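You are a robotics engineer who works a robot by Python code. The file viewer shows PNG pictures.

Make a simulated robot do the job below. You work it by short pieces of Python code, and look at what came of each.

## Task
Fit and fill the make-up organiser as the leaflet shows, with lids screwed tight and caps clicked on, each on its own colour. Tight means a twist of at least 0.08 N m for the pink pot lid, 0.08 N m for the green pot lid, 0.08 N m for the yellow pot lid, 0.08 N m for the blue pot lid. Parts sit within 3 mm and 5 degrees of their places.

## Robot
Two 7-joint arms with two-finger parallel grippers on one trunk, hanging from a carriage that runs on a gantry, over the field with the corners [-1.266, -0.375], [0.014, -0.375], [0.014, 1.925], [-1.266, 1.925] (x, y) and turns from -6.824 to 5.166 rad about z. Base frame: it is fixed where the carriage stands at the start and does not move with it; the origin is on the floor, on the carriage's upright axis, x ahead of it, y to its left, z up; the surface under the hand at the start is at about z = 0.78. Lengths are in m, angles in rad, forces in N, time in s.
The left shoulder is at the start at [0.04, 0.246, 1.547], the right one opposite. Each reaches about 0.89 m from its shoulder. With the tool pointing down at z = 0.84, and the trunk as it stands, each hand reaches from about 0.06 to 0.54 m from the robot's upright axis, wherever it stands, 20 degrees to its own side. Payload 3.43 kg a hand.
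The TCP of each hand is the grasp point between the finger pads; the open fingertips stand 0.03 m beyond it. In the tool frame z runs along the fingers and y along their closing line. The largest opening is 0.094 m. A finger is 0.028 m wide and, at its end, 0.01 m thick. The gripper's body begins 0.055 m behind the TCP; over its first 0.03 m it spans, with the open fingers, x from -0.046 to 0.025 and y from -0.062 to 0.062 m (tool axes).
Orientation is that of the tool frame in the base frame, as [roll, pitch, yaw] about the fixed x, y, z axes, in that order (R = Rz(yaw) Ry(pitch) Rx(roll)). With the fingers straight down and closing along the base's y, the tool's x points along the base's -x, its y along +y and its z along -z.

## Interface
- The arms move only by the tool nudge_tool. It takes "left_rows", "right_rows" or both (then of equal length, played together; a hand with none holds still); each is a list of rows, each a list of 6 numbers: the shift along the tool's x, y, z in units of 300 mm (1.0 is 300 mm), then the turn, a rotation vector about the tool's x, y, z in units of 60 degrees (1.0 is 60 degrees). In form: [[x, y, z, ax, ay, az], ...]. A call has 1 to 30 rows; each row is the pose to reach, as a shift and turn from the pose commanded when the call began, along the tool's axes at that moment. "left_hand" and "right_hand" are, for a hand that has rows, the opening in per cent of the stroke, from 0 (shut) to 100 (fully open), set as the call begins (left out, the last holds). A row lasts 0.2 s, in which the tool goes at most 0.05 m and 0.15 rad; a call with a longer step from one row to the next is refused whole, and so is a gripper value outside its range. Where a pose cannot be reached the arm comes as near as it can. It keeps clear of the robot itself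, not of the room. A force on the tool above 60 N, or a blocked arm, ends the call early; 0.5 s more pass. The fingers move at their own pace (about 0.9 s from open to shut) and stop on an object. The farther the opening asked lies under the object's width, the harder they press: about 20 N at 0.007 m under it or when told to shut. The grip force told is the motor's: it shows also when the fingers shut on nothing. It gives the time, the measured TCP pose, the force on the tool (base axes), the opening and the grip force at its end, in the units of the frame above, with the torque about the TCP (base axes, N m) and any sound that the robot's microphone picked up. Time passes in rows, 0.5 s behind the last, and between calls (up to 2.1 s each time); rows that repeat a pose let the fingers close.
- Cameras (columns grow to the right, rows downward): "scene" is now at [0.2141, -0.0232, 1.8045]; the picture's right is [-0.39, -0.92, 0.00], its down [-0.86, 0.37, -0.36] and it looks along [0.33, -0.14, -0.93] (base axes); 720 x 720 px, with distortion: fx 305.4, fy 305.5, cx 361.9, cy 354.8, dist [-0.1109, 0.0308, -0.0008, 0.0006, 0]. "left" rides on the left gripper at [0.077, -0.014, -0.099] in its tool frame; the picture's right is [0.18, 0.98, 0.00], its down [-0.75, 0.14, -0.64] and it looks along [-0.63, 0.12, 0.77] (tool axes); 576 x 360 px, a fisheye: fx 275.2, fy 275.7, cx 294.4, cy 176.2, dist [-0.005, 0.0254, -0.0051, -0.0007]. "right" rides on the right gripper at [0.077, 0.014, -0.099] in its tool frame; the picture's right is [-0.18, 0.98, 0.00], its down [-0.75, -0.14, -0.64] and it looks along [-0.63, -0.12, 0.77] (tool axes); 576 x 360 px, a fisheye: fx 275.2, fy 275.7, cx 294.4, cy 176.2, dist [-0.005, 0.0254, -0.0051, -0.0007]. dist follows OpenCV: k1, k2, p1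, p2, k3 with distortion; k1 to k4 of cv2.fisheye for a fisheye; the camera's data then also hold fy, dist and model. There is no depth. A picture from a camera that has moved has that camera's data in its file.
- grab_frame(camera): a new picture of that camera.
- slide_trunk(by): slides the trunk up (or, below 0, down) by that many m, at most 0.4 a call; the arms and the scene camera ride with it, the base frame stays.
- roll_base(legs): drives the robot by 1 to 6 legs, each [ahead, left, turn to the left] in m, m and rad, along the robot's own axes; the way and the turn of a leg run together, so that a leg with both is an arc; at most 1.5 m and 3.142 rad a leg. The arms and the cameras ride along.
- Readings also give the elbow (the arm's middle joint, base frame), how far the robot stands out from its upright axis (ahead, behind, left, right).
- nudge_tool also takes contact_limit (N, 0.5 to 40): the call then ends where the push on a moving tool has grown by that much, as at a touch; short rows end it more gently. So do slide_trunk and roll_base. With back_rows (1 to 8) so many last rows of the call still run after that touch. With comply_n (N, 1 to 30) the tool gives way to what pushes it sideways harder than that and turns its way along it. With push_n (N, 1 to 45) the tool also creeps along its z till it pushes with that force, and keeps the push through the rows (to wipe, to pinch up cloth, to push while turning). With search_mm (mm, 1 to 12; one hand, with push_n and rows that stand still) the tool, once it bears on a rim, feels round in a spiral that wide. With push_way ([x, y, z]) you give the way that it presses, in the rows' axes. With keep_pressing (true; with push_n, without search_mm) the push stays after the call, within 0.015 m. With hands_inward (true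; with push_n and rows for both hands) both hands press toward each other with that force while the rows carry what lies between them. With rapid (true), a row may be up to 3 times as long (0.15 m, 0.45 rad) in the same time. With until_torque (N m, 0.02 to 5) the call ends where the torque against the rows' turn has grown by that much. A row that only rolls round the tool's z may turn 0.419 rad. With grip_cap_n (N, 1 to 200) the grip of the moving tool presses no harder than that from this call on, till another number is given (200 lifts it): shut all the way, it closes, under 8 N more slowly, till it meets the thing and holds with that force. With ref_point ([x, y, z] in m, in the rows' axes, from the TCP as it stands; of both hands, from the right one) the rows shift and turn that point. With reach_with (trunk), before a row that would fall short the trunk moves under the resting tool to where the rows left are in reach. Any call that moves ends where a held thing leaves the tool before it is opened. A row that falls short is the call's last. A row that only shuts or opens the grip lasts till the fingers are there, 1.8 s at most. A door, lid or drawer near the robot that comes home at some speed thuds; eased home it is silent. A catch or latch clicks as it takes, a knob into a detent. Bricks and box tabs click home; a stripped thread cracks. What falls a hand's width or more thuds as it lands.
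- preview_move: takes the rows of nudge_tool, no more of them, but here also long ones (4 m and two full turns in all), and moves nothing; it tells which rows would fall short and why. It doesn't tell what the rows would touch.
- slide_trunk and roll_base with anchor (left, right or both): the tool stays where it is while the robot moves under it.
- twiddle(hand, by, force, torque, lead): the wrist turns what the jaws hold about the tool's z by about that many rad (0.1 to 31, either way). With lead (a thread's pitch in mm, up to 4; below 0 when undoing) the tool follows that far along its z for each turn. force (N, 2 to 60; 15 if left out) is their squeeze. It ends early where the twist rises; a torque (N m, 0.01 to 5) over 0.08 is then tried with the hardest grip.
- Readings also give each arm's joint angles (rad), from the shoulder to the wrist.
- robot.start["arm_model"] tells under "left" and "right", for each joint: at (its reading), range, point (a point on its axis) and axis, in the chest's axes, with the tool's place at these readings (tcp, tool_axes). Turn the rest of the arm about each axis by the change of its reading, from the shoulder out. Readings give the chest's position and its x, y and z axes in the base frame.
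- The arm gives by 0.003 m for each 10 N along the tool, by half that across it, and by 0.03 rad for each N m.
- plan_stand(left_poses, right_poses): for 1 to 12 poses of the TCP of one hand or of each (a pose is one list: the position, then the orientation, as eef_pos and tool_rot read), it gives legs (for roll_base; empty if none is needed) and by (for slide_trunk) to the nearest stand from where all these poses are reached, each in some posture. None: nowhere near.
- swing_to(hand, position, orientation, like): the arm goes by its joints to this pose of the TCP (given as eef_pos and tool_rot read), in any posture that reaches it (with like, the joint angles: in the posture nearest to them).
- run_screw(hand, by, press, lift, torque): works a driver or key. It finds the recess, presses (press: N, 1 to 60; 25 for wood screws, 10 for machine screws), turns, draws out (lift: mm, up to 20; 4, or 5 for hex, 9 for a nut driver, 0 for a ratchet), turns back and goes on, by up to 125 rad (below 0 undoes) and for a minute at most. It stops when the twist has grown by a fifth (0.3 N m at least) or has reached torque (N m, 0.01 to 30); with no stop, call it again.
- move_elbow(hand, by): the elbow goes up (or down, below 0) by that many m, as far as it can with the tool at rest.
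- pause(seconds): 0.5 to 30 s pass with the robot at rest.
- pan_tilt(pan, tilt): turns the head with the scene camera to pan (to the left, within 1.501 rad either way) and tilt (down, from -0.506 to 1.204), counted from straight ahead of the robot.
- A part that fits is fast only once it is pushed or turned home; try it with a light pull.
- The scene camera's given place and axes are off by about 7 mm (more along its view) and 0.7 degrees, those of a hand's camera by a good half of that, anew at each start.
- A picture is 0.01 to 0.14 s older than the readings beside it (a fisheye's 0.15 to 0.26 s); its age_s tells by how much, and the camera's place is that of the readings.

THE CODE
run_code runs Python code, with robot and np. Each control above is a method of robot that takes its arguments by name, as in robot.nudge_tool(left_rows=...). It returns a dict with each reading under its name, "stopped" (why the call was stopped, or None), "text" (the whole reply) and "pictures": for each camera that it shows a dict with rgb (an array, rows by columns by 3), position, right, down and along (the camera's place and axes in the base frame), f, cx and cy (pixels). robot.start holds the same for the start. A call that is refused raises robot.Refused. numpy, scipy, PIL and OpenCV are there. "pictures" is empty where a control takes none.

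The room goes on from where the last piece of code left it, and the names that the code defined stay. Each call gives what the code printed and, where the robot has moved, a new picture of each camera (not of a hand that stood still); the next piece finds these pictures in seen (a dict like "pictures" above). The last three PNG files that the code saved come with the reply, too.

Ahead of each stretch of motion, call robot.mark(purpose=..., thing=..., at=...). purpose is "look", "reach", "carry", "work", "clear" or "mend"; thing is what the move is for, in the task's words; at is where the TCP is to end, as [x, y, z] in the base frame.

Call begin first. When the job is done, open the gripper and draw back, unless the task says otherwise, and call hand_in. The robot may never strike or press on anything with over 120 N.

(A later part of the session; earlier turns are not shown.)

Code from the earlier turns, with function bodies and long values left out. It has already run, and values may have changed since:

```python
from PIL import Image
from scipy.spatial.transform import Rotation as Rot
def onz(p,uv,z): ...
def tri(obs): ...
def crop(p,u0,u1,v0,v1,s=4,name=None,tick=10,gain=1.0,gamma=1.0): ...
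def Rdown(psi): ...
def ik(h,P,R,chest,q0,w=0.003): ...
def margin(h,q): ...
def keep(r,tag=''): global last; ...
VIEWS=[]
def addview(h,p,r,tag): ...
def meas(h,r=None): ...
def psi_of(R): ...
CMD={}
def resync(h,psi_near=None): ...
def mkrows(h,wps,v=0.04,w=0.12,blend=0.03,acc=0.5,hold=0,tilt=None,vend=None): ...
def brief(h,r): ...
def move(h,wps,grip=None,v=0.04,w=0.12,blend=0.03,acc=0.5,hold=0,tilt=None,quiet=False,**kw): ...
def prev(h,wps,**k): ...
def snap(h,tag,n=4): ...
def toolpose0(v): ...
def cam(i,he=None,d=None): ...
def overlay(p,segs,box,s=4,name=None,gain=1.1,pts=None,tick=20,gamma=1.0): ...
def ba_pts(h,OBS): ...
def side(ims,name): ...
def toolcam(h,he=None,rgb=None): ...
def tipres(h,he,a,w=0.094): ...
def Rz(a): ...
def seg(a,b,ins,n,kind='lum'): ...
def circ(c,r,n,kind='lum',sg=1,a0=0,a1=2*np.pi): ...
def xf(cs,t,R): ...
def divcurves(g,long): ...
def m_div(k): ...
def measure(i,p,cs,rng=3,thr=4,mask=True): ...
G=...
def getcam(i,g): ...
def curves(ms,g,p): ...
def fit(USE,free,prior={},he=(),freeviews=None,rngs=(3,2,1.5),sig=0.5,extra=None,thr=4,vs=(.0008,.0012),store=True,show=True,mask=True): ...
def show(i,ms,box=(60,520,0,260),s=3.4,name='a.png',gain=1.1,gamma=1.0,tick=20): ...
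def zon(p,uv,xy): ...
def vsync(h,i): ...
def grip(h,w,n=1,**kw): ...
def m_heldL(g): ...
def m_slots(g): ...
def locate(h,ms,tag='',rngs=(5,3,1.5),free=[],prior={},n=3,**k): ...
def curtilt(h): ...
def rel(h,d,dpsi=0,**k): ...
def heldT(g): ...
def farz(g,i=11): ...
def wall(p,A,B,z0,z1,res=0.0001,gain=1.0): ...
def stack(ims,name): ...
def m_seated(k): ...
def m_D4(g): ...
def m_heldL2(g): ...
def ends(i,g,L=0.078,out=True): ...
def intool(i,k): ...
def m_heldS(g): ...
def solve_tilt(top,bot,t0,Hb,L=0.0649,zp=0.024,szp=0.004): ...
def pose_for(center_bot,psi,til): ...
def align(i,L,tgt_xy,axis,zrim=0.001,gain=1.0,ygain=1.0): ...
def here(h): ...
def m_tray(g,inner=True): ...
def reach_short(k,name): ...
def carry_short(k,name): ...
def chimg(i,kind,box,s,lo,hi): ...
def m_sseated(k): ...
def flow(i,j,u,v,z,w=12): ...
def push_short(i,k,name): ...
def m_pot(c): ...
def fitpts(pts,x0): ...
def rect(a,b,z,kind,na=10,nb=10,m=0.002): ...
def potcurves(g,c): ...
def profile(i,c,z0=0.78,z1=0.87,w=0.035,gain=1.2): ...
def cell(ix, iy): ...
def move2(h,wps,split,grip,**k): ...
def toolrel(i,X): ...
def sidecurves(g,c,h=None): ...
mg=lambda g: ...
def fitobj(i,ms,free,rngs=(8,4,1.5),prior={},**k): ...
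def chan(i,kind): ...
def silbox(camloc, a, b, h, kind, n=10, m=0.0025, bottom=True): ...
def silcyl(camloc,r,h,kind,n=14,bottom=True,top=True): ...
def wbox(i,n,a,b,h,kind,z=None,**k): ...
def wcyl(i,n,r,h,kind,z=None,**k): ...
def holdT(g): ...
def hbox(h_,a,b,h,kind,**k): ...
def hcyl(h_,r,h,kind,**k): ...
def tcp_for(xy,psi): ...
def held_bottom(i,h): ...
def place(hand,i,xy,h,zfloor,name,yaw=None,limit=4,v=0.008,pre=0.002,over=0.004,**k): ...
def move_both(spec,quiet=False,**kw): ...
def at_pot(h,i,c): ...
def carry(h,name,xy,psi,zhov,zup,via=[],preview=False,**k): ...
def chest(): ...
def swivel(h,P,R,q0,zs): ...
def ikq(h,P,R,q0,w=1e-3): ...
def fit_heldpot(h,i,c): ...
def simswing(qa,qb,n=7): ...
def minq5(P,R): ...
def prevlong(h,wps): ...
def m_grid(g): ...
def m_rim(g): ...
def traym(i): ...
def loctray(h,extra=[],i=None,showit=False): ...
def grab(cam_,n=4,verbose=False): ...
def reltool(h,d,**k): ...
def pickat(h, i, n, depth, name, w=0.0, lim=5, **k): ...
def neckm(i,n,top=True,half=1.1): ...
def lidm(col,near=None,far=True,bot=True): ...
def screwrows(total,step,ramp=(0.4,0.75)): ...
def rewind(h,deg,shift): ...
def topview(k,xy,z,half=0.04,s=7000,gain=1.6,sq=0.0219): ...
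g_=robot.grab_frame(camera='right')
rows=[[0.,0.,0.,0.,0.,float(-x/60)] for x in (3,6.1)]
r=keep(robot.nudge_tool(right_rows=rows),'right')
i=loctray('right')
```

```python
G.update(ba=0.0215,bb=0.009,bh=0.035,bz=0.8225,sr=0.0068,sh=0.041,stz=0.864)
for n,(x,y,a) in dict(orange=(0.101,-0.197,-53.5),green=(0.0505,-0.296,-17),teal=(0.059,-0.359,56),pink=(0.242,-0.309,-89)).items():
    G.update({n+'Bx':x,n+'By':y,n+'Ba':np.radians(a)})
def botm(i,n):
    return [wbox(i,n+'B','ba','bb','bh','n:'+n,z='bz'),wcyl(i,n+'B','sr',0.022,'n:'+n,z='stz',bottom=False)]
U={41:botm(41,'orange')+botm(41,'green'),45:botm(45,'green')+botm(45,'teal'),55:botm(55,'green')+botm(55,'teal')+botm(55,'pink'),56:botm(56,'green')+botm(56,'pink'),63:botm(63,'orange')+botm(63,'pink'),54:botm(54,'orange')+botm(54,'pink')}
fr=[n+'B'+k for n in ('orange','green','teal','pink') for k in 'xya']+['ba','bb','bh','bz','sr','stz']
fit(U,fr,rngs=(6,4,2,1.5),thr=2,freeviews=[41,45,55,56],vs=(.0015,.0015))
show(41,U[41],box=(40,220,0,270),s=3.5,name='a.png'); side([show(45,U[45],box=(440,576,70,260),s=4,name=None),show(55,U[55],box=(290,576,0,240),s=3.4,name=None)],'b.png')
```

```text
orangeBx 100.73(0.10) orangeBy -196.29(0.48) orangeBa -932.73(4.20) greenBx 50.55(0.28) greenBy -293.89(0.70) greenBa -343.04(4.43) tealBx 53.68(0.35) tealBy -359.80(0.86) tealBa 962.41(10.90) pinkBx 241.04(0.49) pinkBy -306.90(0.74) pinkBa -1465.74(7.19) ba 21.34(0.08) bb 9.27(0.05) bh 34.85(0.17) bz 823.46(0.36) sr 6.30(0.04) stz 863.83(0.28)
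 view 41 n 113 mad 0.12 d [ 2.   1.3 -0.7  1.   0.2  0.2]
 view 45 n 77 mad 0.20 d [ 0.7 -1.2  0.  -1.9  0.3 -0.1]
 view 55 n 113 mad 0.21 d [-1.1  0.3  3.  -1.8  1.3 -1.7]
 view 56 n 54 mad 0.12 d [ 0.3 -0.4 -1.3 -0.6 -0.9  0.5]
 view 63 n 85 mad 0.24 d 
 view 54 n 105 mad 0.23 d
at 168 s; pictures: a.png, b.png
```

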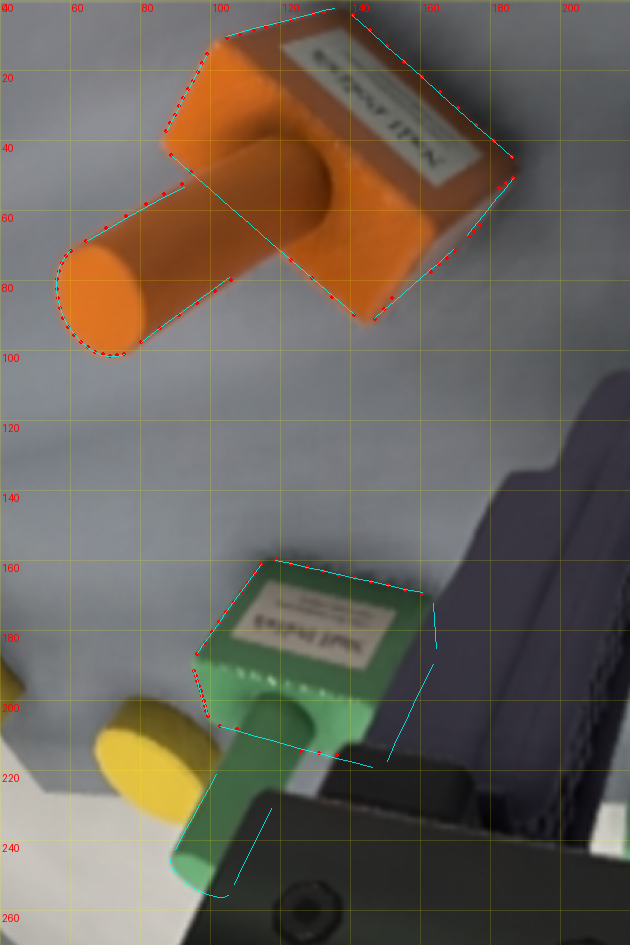

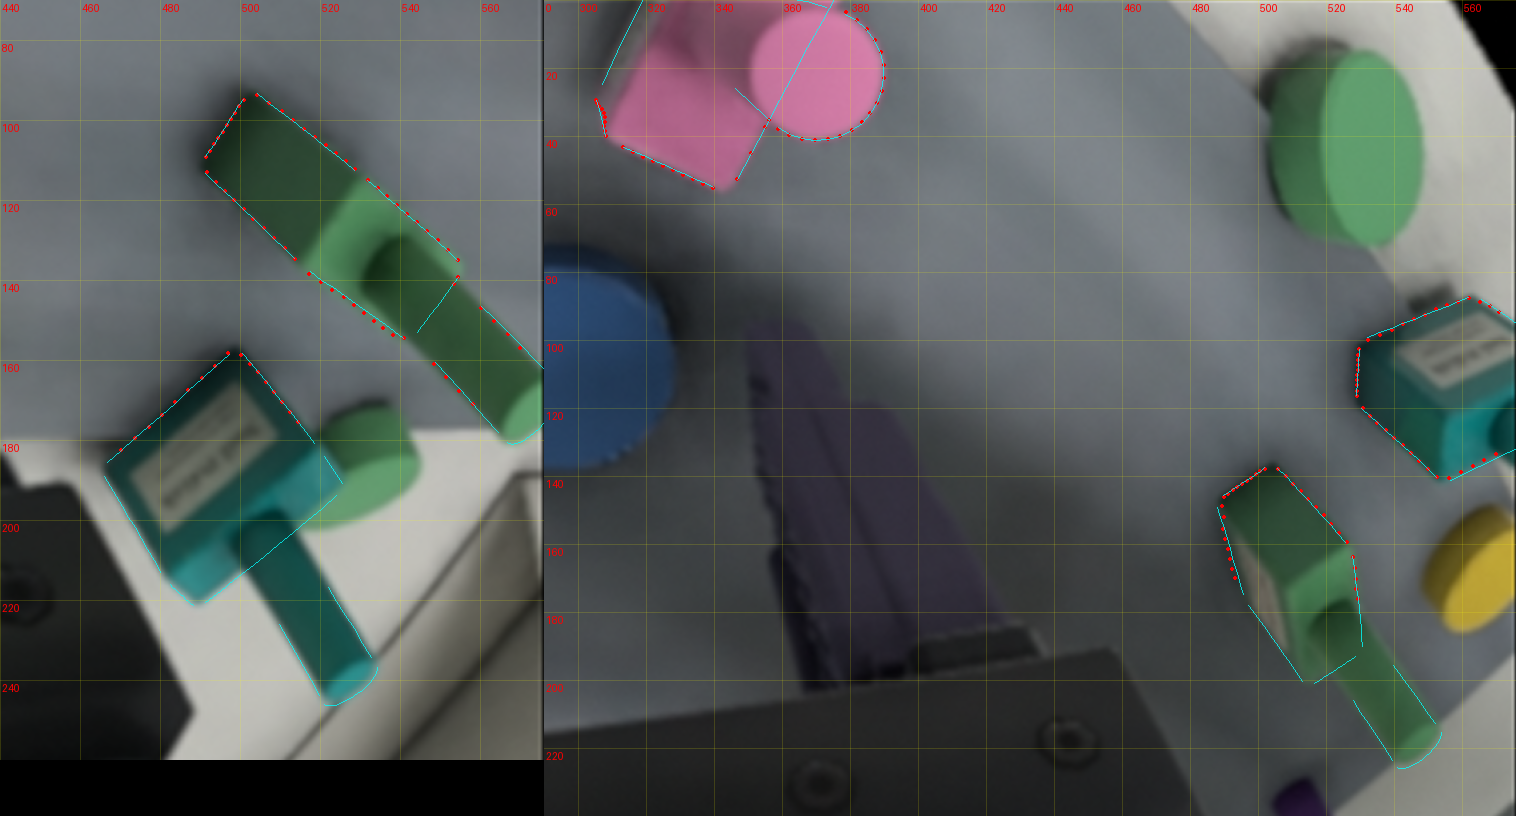

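```python
G.update(lzz=0.8005,lH=0.0135,lR=0.0201)
def lidw(i,n): return [wcyl(i,n+'L','lR','lH','n:'+n)]
U={55:lidw(55,'green')+lidw(55,'yellow'),56:lidw(56,'green'),41:lidw(41,'green')+lidw(41,'yellow'),63:lidw(63,'green'),48:lidw(48,'yellow')+lidw(48,'pink'),57:lidw(57,'pink'),58:lidw(58,'pink'),60:lidw(60,'pink')}
fit(U,[n+'L'+k for n in ('green','yellow','pink') for k in 'xyz']+['lR','lH'],rngs=(5,3,1.5),thr=2,freeviews=[48],vs=(.0015,.0015))
ps=grab('scene',2)
crop(ps,280,420,270,410,s=8,tick=10).save('a.png')
Image.fromarray(cam(64)['rgb'].astype(np.uint8)).resize((1440,900),Image.LANCZOS).save('b.png')
print(onz(cam(63),np.array([[28.,239],[77,231]]),0.787))
```

```text
greenLx 119.92(0.19) greenLy -371.76(0.15) greenLz 802.86(0.34) yellowLx -44.82(0.67) yellowLy -340.42(0.37) yellowLz 800.78(0.49) pinkLx -112.14(0.57) pinkLy -111.36(0.26) pinkLz 798.96(0.43) lR 20.53(0.09) lH 13.10(0.28)
 view 55 n 35 mad 0.28 d 
 view 56 n 17 mad 1.32 d 
 view 41 n 29 mad 0.18 d 
 view 63 n 19 mad 0.20 d 
 view 48 n 47 mad 0.18 d [-2.1  0.1  0.9 -0.8  0.  -0.7]
 view 57 n 35 mad 0.16 d 
 view 58 n 23 mad 0.13 d 
 view 60 n 24 mad 0.26 d 
[[ 0.21671448 -0.55465978  0.787     ]
 [ 0.22371833 -0.37285119  0.787     ]]
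at 168 s; pictures: a.png, b.png
```

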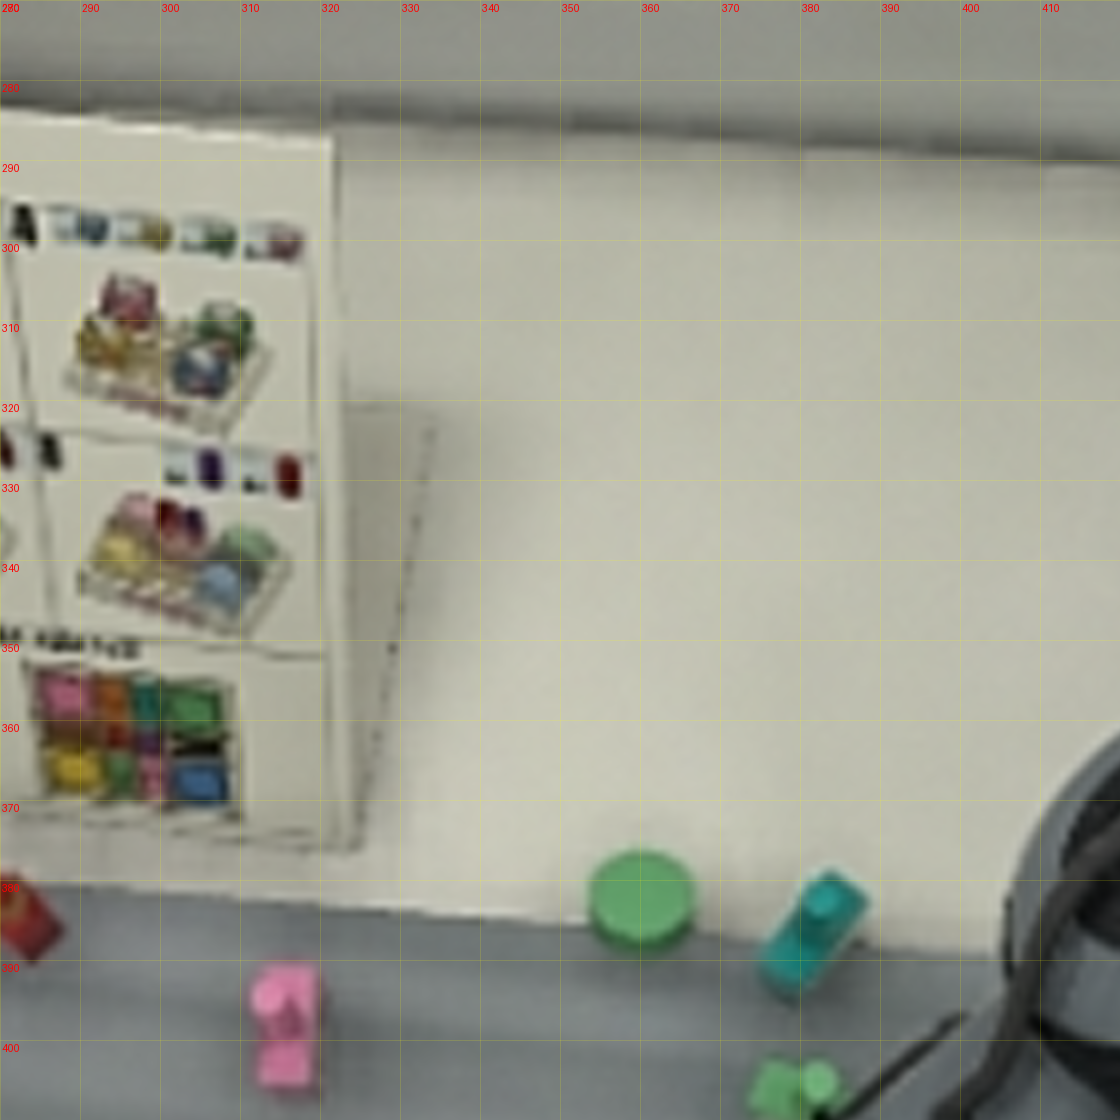

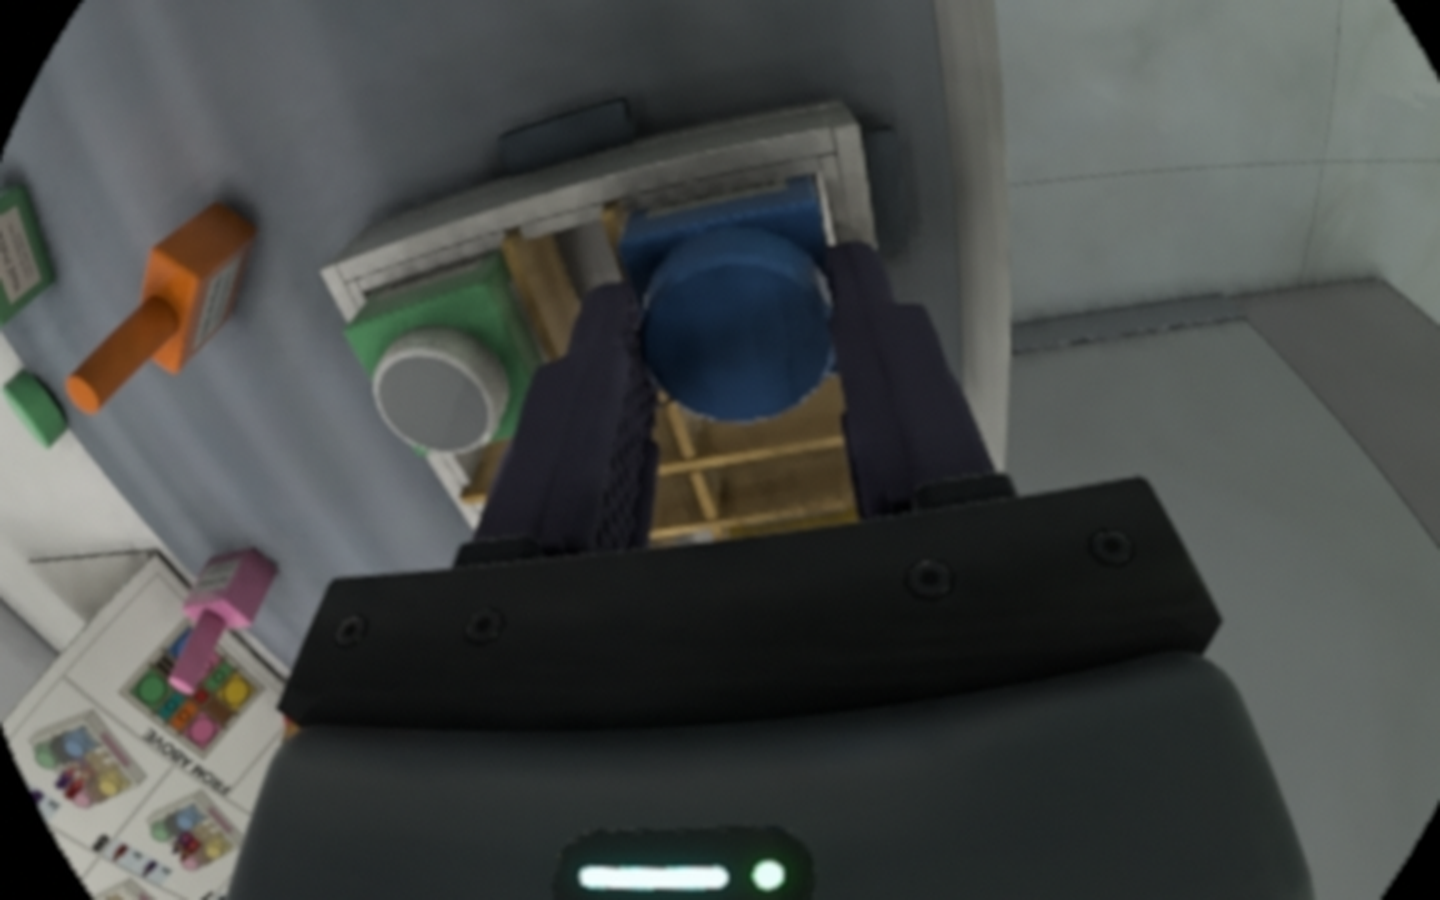

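```python
G.update(lr=0.0204,lR=0.0204,lH=0.0131)
c=CMD['right']['P'].copy(); gl=(G['greenLx'],G['greenLy'])
wps=[(c[0],c[1],0.895,0),(c[0]-0.002,c[1]-0.04,0.918,15),(gl[0],gl[1],0.912,110),(gl[0],gl[1],0.848,115)]
kw=dict(v=0.04,w=0.145,blend=[0.012,0.02,0.03],acc=0.5,hold=1)
prev('right',wps,**kw)
robot.mark(purpose='clear',thing='blue pot lid',at=[c[0],c[1],0.895])
grip('right',0.056,grip_cap_n=17)
robot.mark(purpose='reach',thing='green pot lid',at=[gl[0],gl[1],0.848])
move('right',wps,**kw)
def seelid(n):
    i=snap('right',n+' lid hover',3); print(i)
    ms=lidw(i,n)
    fitobj(i,ms,[n+'Lx',n+'Ly',n+'Lz'],prior={n+'Lz':(0.8008,0.002)},thr=2)
    show(i,ms); return i
i=seelid('green')
```

```text
19 every row is in reach
t 169.1 right pos [ 0.1408 -0.026   0.869 ] psi -1.01 err mm [0. 0. 0.] rot mrad [ 1. -0.  2.] 
  F [0.5, -0.3, 0.4] M [0.01, -0.01, 0.01] w 0.0564 gf 0.1 q [0.859, -0.091, -1.963, 1.593, -1.272, -0.716, 2.211] elb [-0.028, -0.2494, 1.2005] chest 1.4291 
  ["right joints allow a turn about the tool's z of: [0.873, -5.585]", 'stops so far: 1']
t 173.2 right pos [ 0.122  -0.3722  0.848 ] psi 115.43 err mm [ 2.1 -0.4  0. ] rot mrad [ 1. -0.  7.] 
  F [0.1, 0.3, 0.7] M [-0.02, -0.01, 0.01] w 0.0564 gf 0.1 q [1.237, 0.202, -2.157, 1.199, -0.855, -0.089, -0.473] elb [-0.0931, -0.3554, 1.3041] chest 1.4299 
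  ["right joints allow a turn about the tool's z of: [6.283, -2.793]", 'stops so far: 1']
65
greenLx 118.41(0.13) greenLy -370.99(0.27) greenLz 799.72(0.53)
 view 65 n 43 mad 0.57 d
at 173 s; pictures: scene, right, a.png
```

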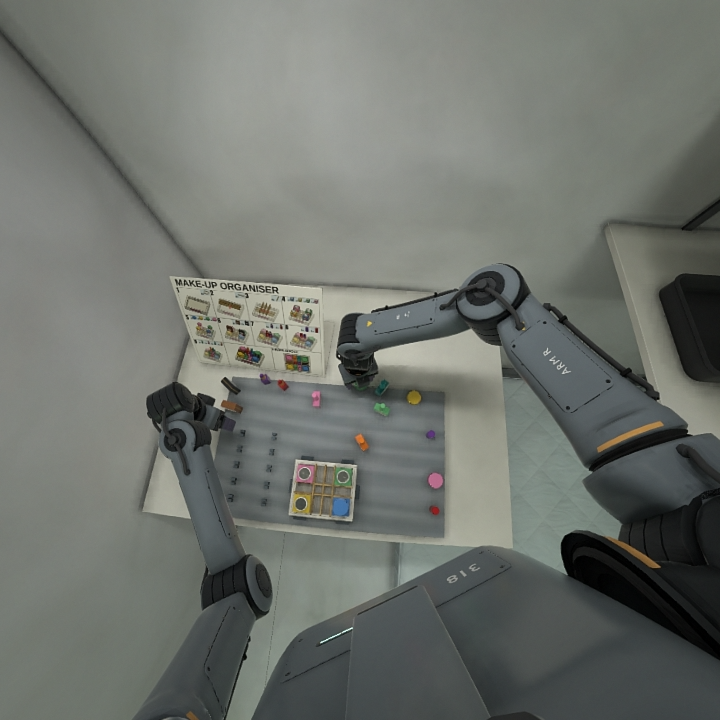

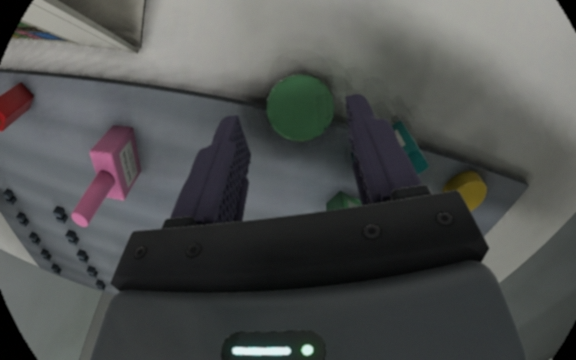

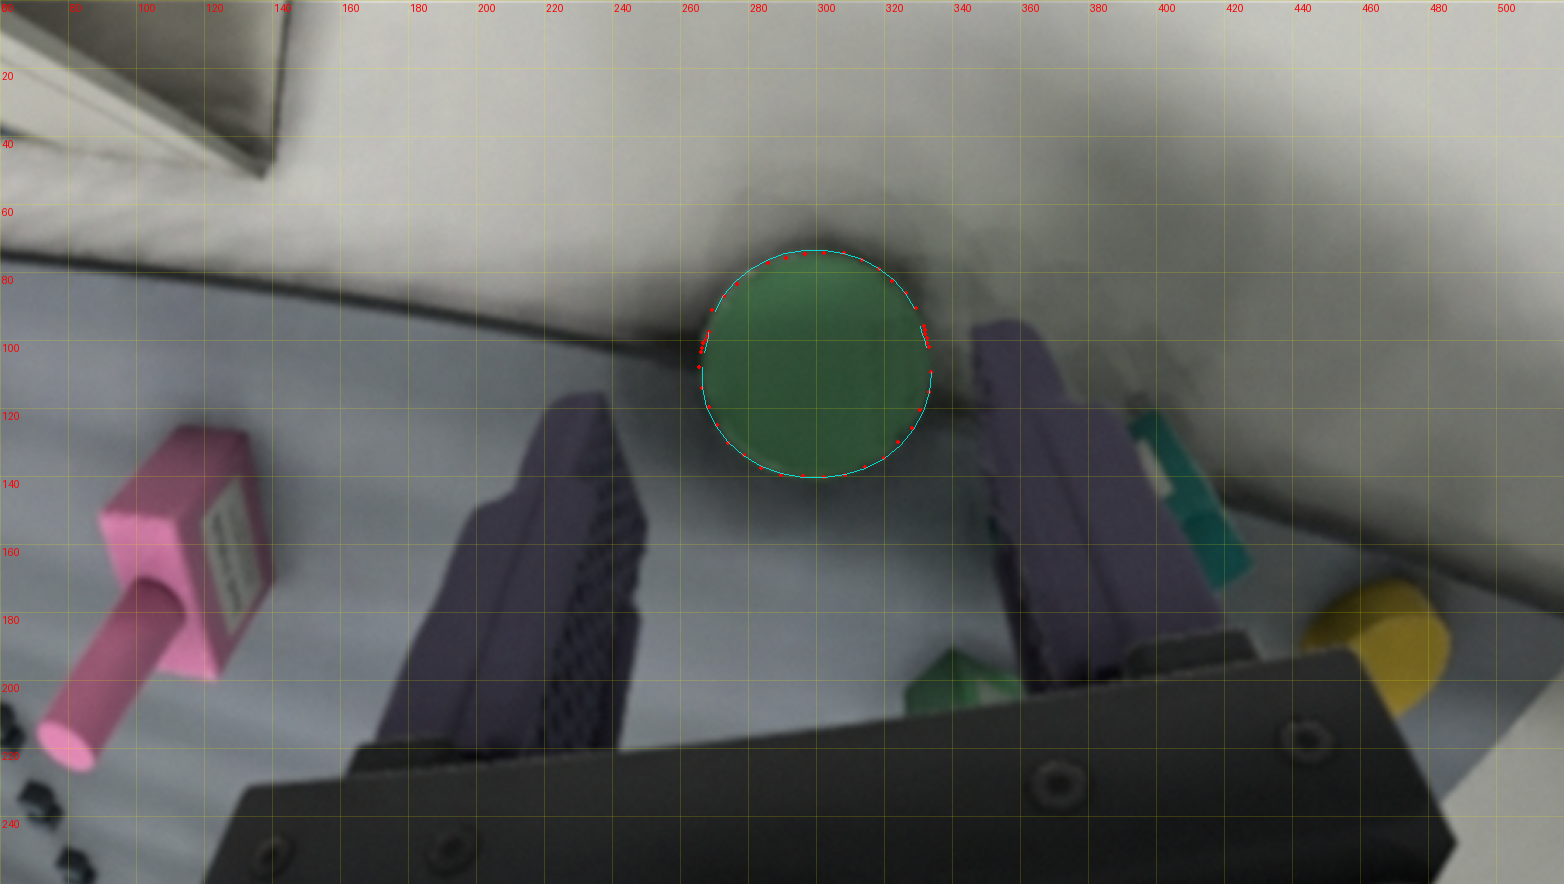

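```python
G.update(gtx=0.06,gty=0.0)
def tlid(i,n,top=False):
    R0=Rot.from_rotvec([G['gtx'],G['gty'],0]).as_matrix()
    loc=R0.T@(cam(i)['position']-[G[n+'Lx'],G[n+'Ly'],G[n+'Lz']]); B=silcyl(loc,G['lR'],G['lH'],'n:'+n); a0=np.arctan2(loc[1],loc[0])
    def f(g):
        cs=B(g['lR'],g['lH'])
        if top: cs=cs+[circ([0,0,0.0005],g['lR']-0.0005,12,'lum',a0=a0-1,a1=a0+1.15)]
        return xf(cs,[g[n+'Lx'],g[n+'Ly'],g[n+'Lz']],Rot.from_rotvec([g['gtx'],g['gty'],0]).as_matrix())
    return [f]
U={65:tlid(65,'green')+botm(65,'pink'),55:tlid(55,'green',True)+botm(55,'pink')+botm(55,'green')+botm(55,'teal'),56:tlid(56,'green',True)+botm(56,'pink')+botm(56,'green'),41:tlid(41,'green')+botm(41,'orange')+botm(41,'green'),63:tlid(63,'green'),64:tlid(64,'green')}
fit(U,['greenLx','greenLy','greenLz','gtx','gty'],rngs=(5,3,1.5),thr=2,freeviews=[65,55,56,41],vs=(.002,.002))
side([show(55,U[55],box=(480,576,0,100),s=6,name=None),show(56,U[56],box=(500,576,20,120),s=6,name=None),show(65,U[65],box=(250,340,60,160),s=6,name=None,gain=1.6)],'a.png')
print(cam(65)['P'])
```

```text
greenLx 119.07(0.15) greenLy -373.92(0.13) greenLz 798.23(0.13) gtx 313.08(5.69) gty 14.93(5.36)
 view 65 n 123 mad 0.28 d [-0.4  0.2 -1.7 -0.9 -2.3  4.1]
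 view 55 n 168 mad 0.24 d [-1.   0.3  3.1 -2.9  1.  -2.3]
 view 56 n 99 mad 0.19 d [ 0.3 -0.6 -1.  -3.7 -0.7  5.5]
 view 41 n 132 mad 0.17 d [ 2.   1.3 -0.8  1.5  0.7  0.5]
 view 63 n 37 mad 0.51 d 
 view 64 n 29 mad 0.35 d 
[ 0.12122633 -0.3706121   0.84671255]
at 173 s; pictures: a.png
```

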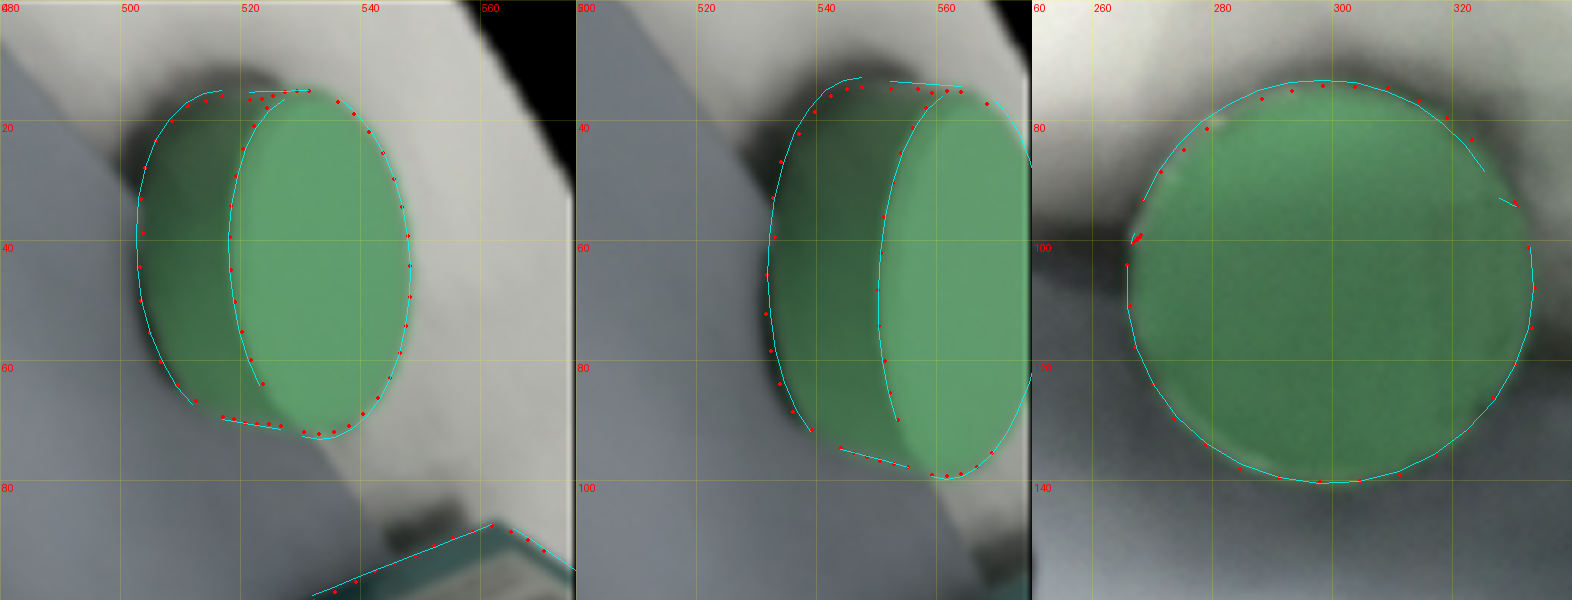

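```python
tv=np.array([G['gtx'],G['gty'],0]); ax=Rot.from_rotvec(tv).apply([0,0,1.])
top=np.array([G['greenLx'],G['greenLy'],G['greenLz']])
off=CMD['right']['P']-cam(65)['P']; print('cmd-vis',off)
pre=top+ax*0.042+off*[0.5,0.5,0.5]
kw=dict(v=0.006,w=0.08,acc=0.6,hold=1,tilt=tv)
prev('right',[(*pre,100)],**kw)
robot.mark(purpose='reach',thing='green pot lid',at=list(top+ax*0.0195))
move('right',[(*pre,100)],**kw)
i=snap('right','green lid tilted hover',3); print(i)
U[i]=tlid(i,'green')+botm(i,'pink')
fit({i:U[i]},[],rngs=(5,3,1.5),thr=2,freeviews=[i],vs=(.002,.002))
p=cam(i); print('lid top in tool',np.round(p['R'].T@(top-p['P'])*1e3,1),'axis',np.round(p['R'].T@ax,3))
show(i,U[i])
```

```text
cmd-vis [-0.00131015 -0.00114589  0.00128745]
6 every row is in reach
t 174.7 right pos [ 0.1209 -0.388   0.8398] psi 100.82 err mm [ 1.9 -0.6  1. ] rot mrad [-3. -3.  7.] 
  F [-0.7, 0.3, 0.5] M [0.02, -0.01, 0.03] w 0.0564 gf 0.2 q [1.145, 0.084, -2.114, 0.73, -0.983, 0.391, -0.501] elb [-0.0556, -0.3321, 1.2724] chest 1.4299 
  ["right joints allow a turn about the tool's z of: [4.189, -2.793]", 'stops so far: 1']
66

 view 66 n 94 mad 0.35 d [ 2.  -0.5 -0.5  0.1  0.   4.5]
lid top in tool [-0.4  2.4 42.8] axis [ 0.004  0.001 -1.   ]
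at 175 s; pictures: scene, right, a.png
```

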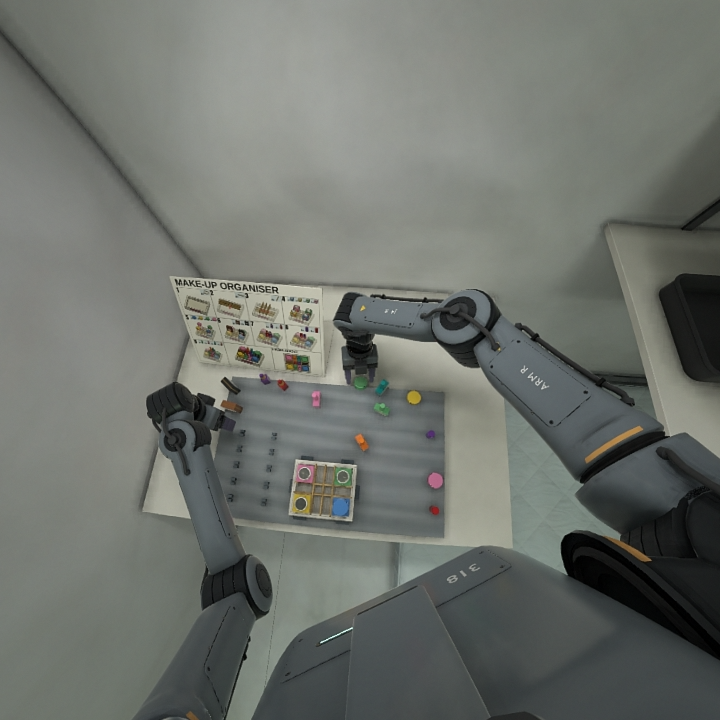

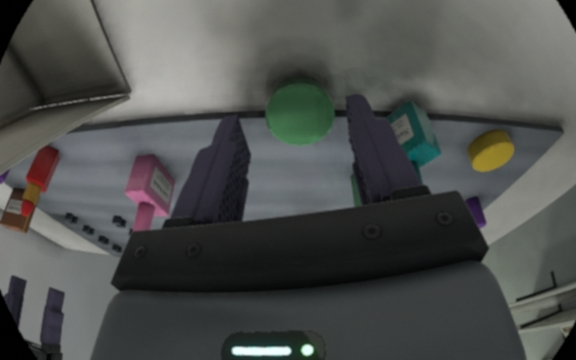

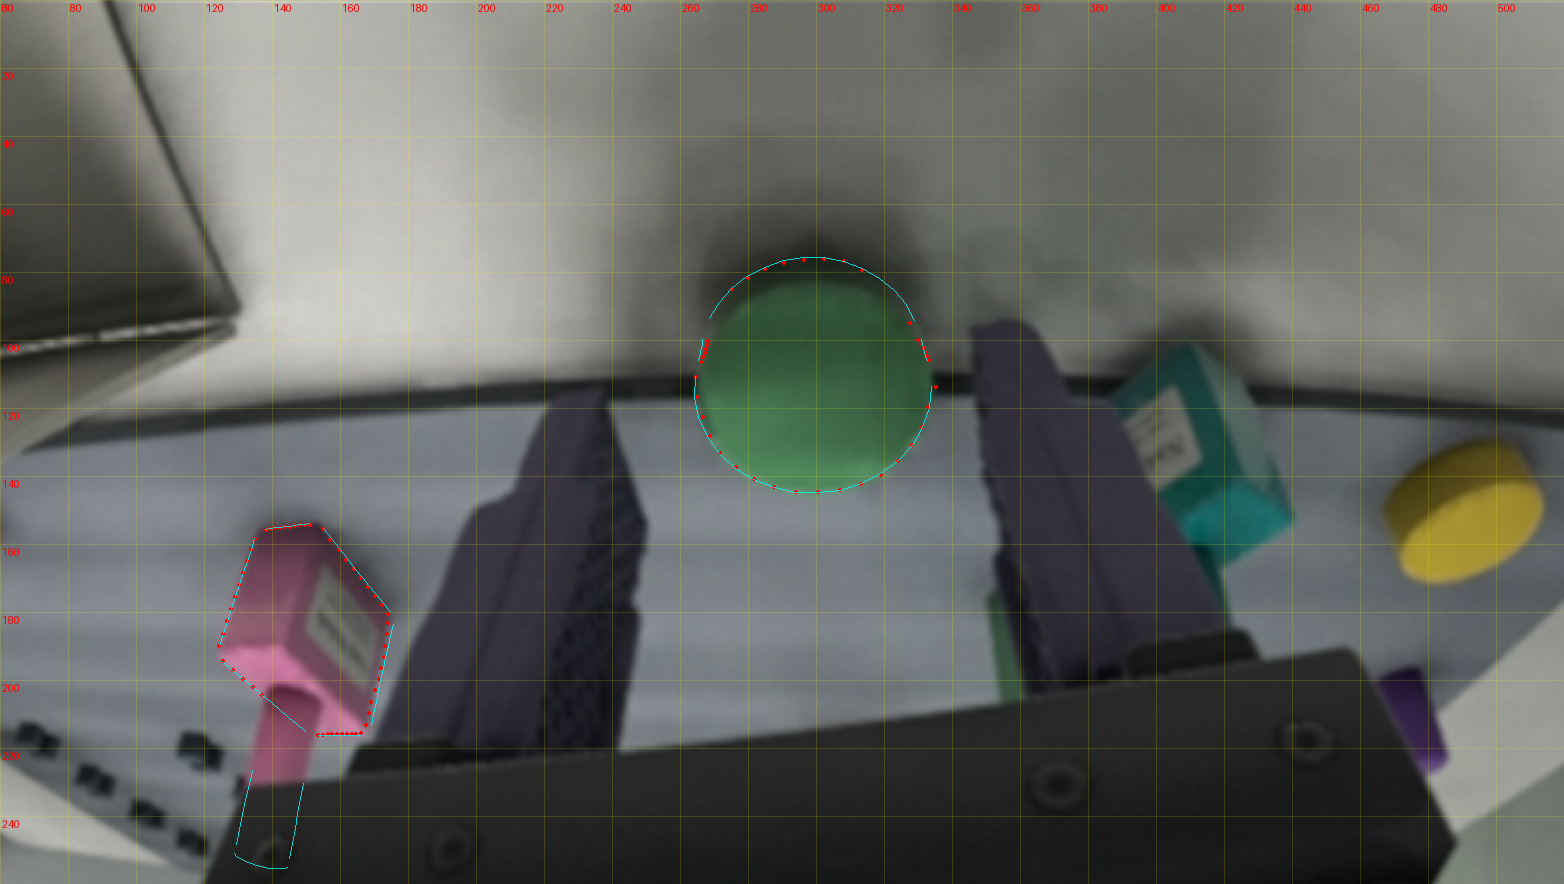

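```python
r=reltool('right',[-0.0004,0.0022,0.0218],v=0.012,acc=0.5,contact_limit=4)
if not r['stopped']:
    grip('right',0.0)
    i=snap('right','green lid gripped',3); print(i)
    G.update(hx=0,hy=0,hz=0.0205,ha=0,hp=0,hr=0)
    fit({i:[lidm('green',True)]},['hx','hy','hz'],prior={'hz':(0.0205,0.002)},freeviews=[],rngs=(5,3,1.5),thr=1.5)
    show(i,[lidm('green',True)],box=(220,370,60,200),s=8,gain=1.6)
```

```text
t 176.1 right pos [ 0.1187 -0.379   0.8175] psi 100.82 err mm [ 2.2  1.7 -0.6] rot mrad [-3. -3.  7.] 
  F [-0.6, -0.2, -0.5] M [-0.02, -0.01, -0.03] w 0.0564 gf 0.0 q [1.096, 0.042, -2.143, 0.642, -0.951, 0.415, -0.515] elb [-0.0522, -0.3176, 1.2588] chest 1.4299 
  ["right joints allow a turn about the tool's z of: [4.363, -2.793]", 'stops so far: 1']
t 177.2 right pos [ 0.118  -0.3798  0.8181] psi 100.99 err mm [ 1.5  0.9 -0. ] rot mrad [-4. -2. 10.] 
  F [-1.0, -0.2, 0.9] M [0.01, -0.05, -0.04] w 0.0401 gf 15.3 q [1.096, 0.045, -2.142, 0.649, -0.951, 0.412, -0.515] elb [-0.0529, -0.318, 1.2607] chest 1.4299 
  ["right joints allow a turn about the tool's z of: [4.363, -2.793]", 'stops so far: 1']
67
hx -0.14(0.23) hy -0.40(0.14) hz 20.30(0.37)
 view 67 n 35 mad 0.23 d
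at 177 s; pictures: scene, right, a.png
```

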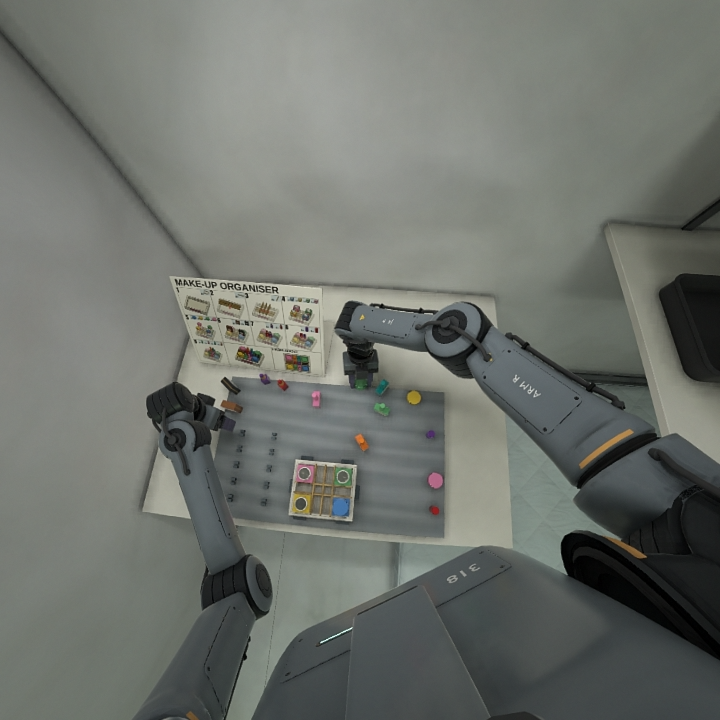

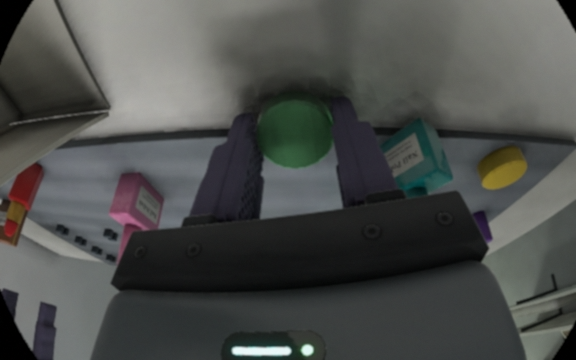

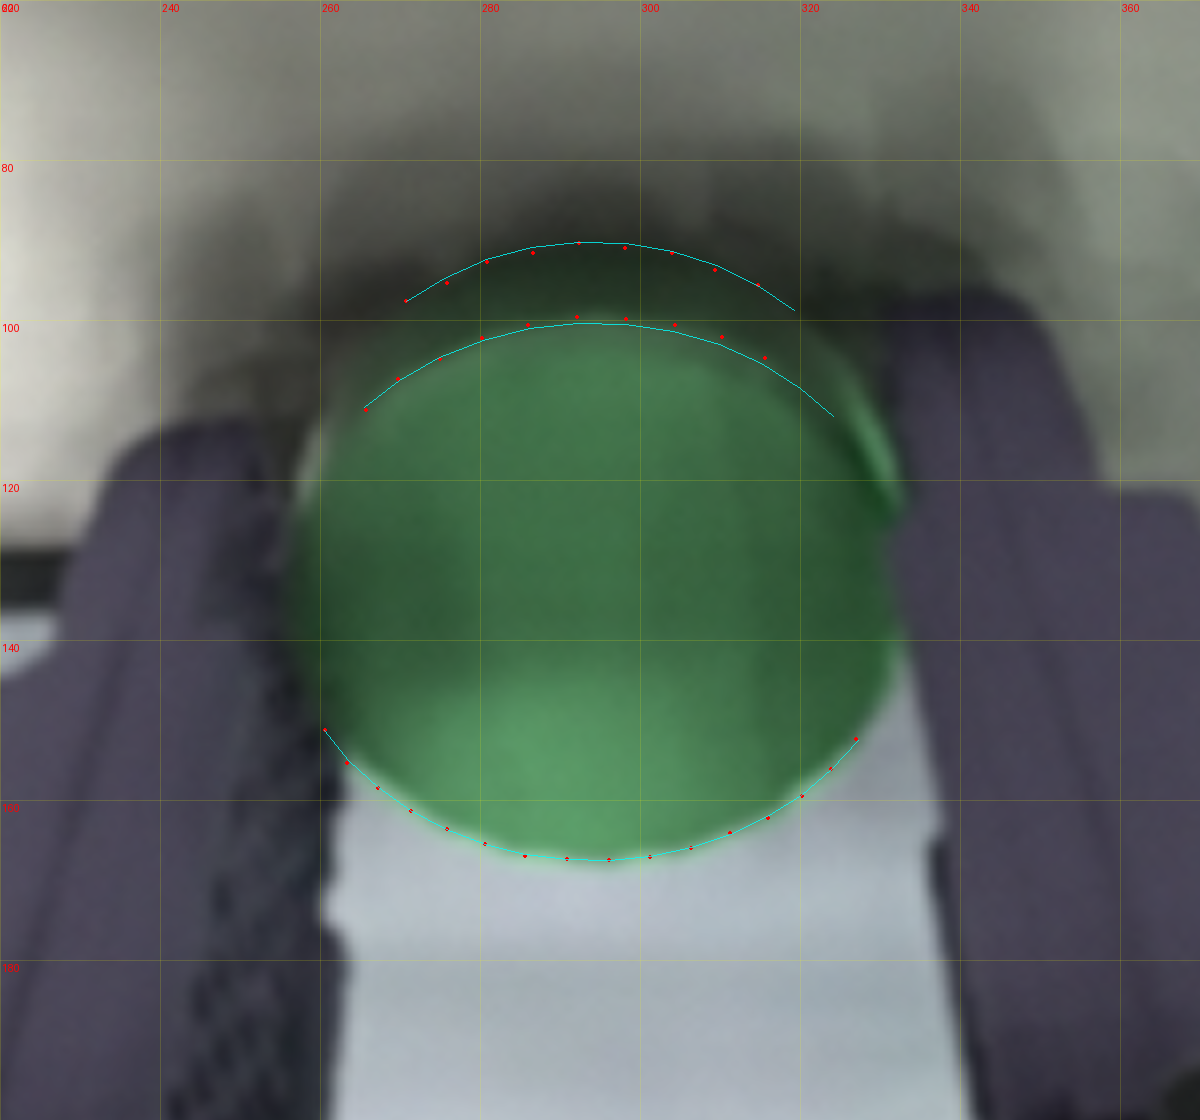

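```python
def tolid(n,wps0,psi=265,blend=None):
    xy=tcp_for((G[n+'Nx'],G[n+'Ny']),psi)
    wps=wps0+[(xy[0],xy[1],0.912,psi-7),(xy[0],xy[1],0.890,psi)]
    kw=dict(v=0.04,w=0.143,blend=blend or [0.02]*len(wps0)+[0.012],acc=0.5,hold=1)
    rows,_=mkrows('right',wps,**kw); t=robot.preview_move(right_rows=rows)['text']; print(len(rows),t)
    if 'every row' not in t: return None
    robot.mark(purpose='carry',thing=n+' pot lid',at=[xy[0],xy[1],0.89])
    move('right',wps,**kw)
    i=loctray('right')
    ms=[neckm(i,n,False,0.9)]
    fit({i:ms},[n+'Nx',n+'Ny'],freeviews=[],rngs=(4,2,1.5),thr=2)
    g=fit({i:[lidm(n)]},['hx','hy'],freeviews=[],rngs=(3,1.5),thr=1.5,store=False)
    show(i,ms+[lidm(n,True)],box=(220,370,60,200),s=8,gain=1.4)
    return i
c=CMD['right']['P']
i=tolid('green',[(c[0]+0.002,c[1]-0.012,0.875,102),(c[0]+0.006,c[1]+0.04,0.92,125)])
```

```text
25 every row is in reach
t 182.4 right pos [ 0.143  -0.1012  0.8898] psi -94.69 err mm [-0.3 -0.1 -0.2] rot mrad [-1.  1.  5.] 
  F [0.9, 0.5, -0.3] M [0.02, -0.04, -0.02] w 0.0401 gf 15.7 q [1.234, -0.12, -2.211, 1.7, -1.016, -0.403, -2.339] elb [0.0024, -0.3041, 1.3009] chest 1.4277 
  ["right joints allow a turn about the tool's z of: [5.585, -0.873]", 'stops so far: 1']
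 tray -> 68 inliers 106/142 d [ 1.2  0.8  0.8 -1.4 -0.8 -6.1] P [ 0.1447 -0.101   0.8908] psi -94.99 z [-0.7 -0.4] vs cmd [1.4 0.  0.8]
greenNx 143.11(0.20) greenNy -101.42(0.12)
 view 68 n 14 mad 0.07 d 
hx -0.08(0.11) hy -0.37(0.20)
 view 68 n 25 mad 0.44 d
at 182 s; pictures: scene, right, a.png
```

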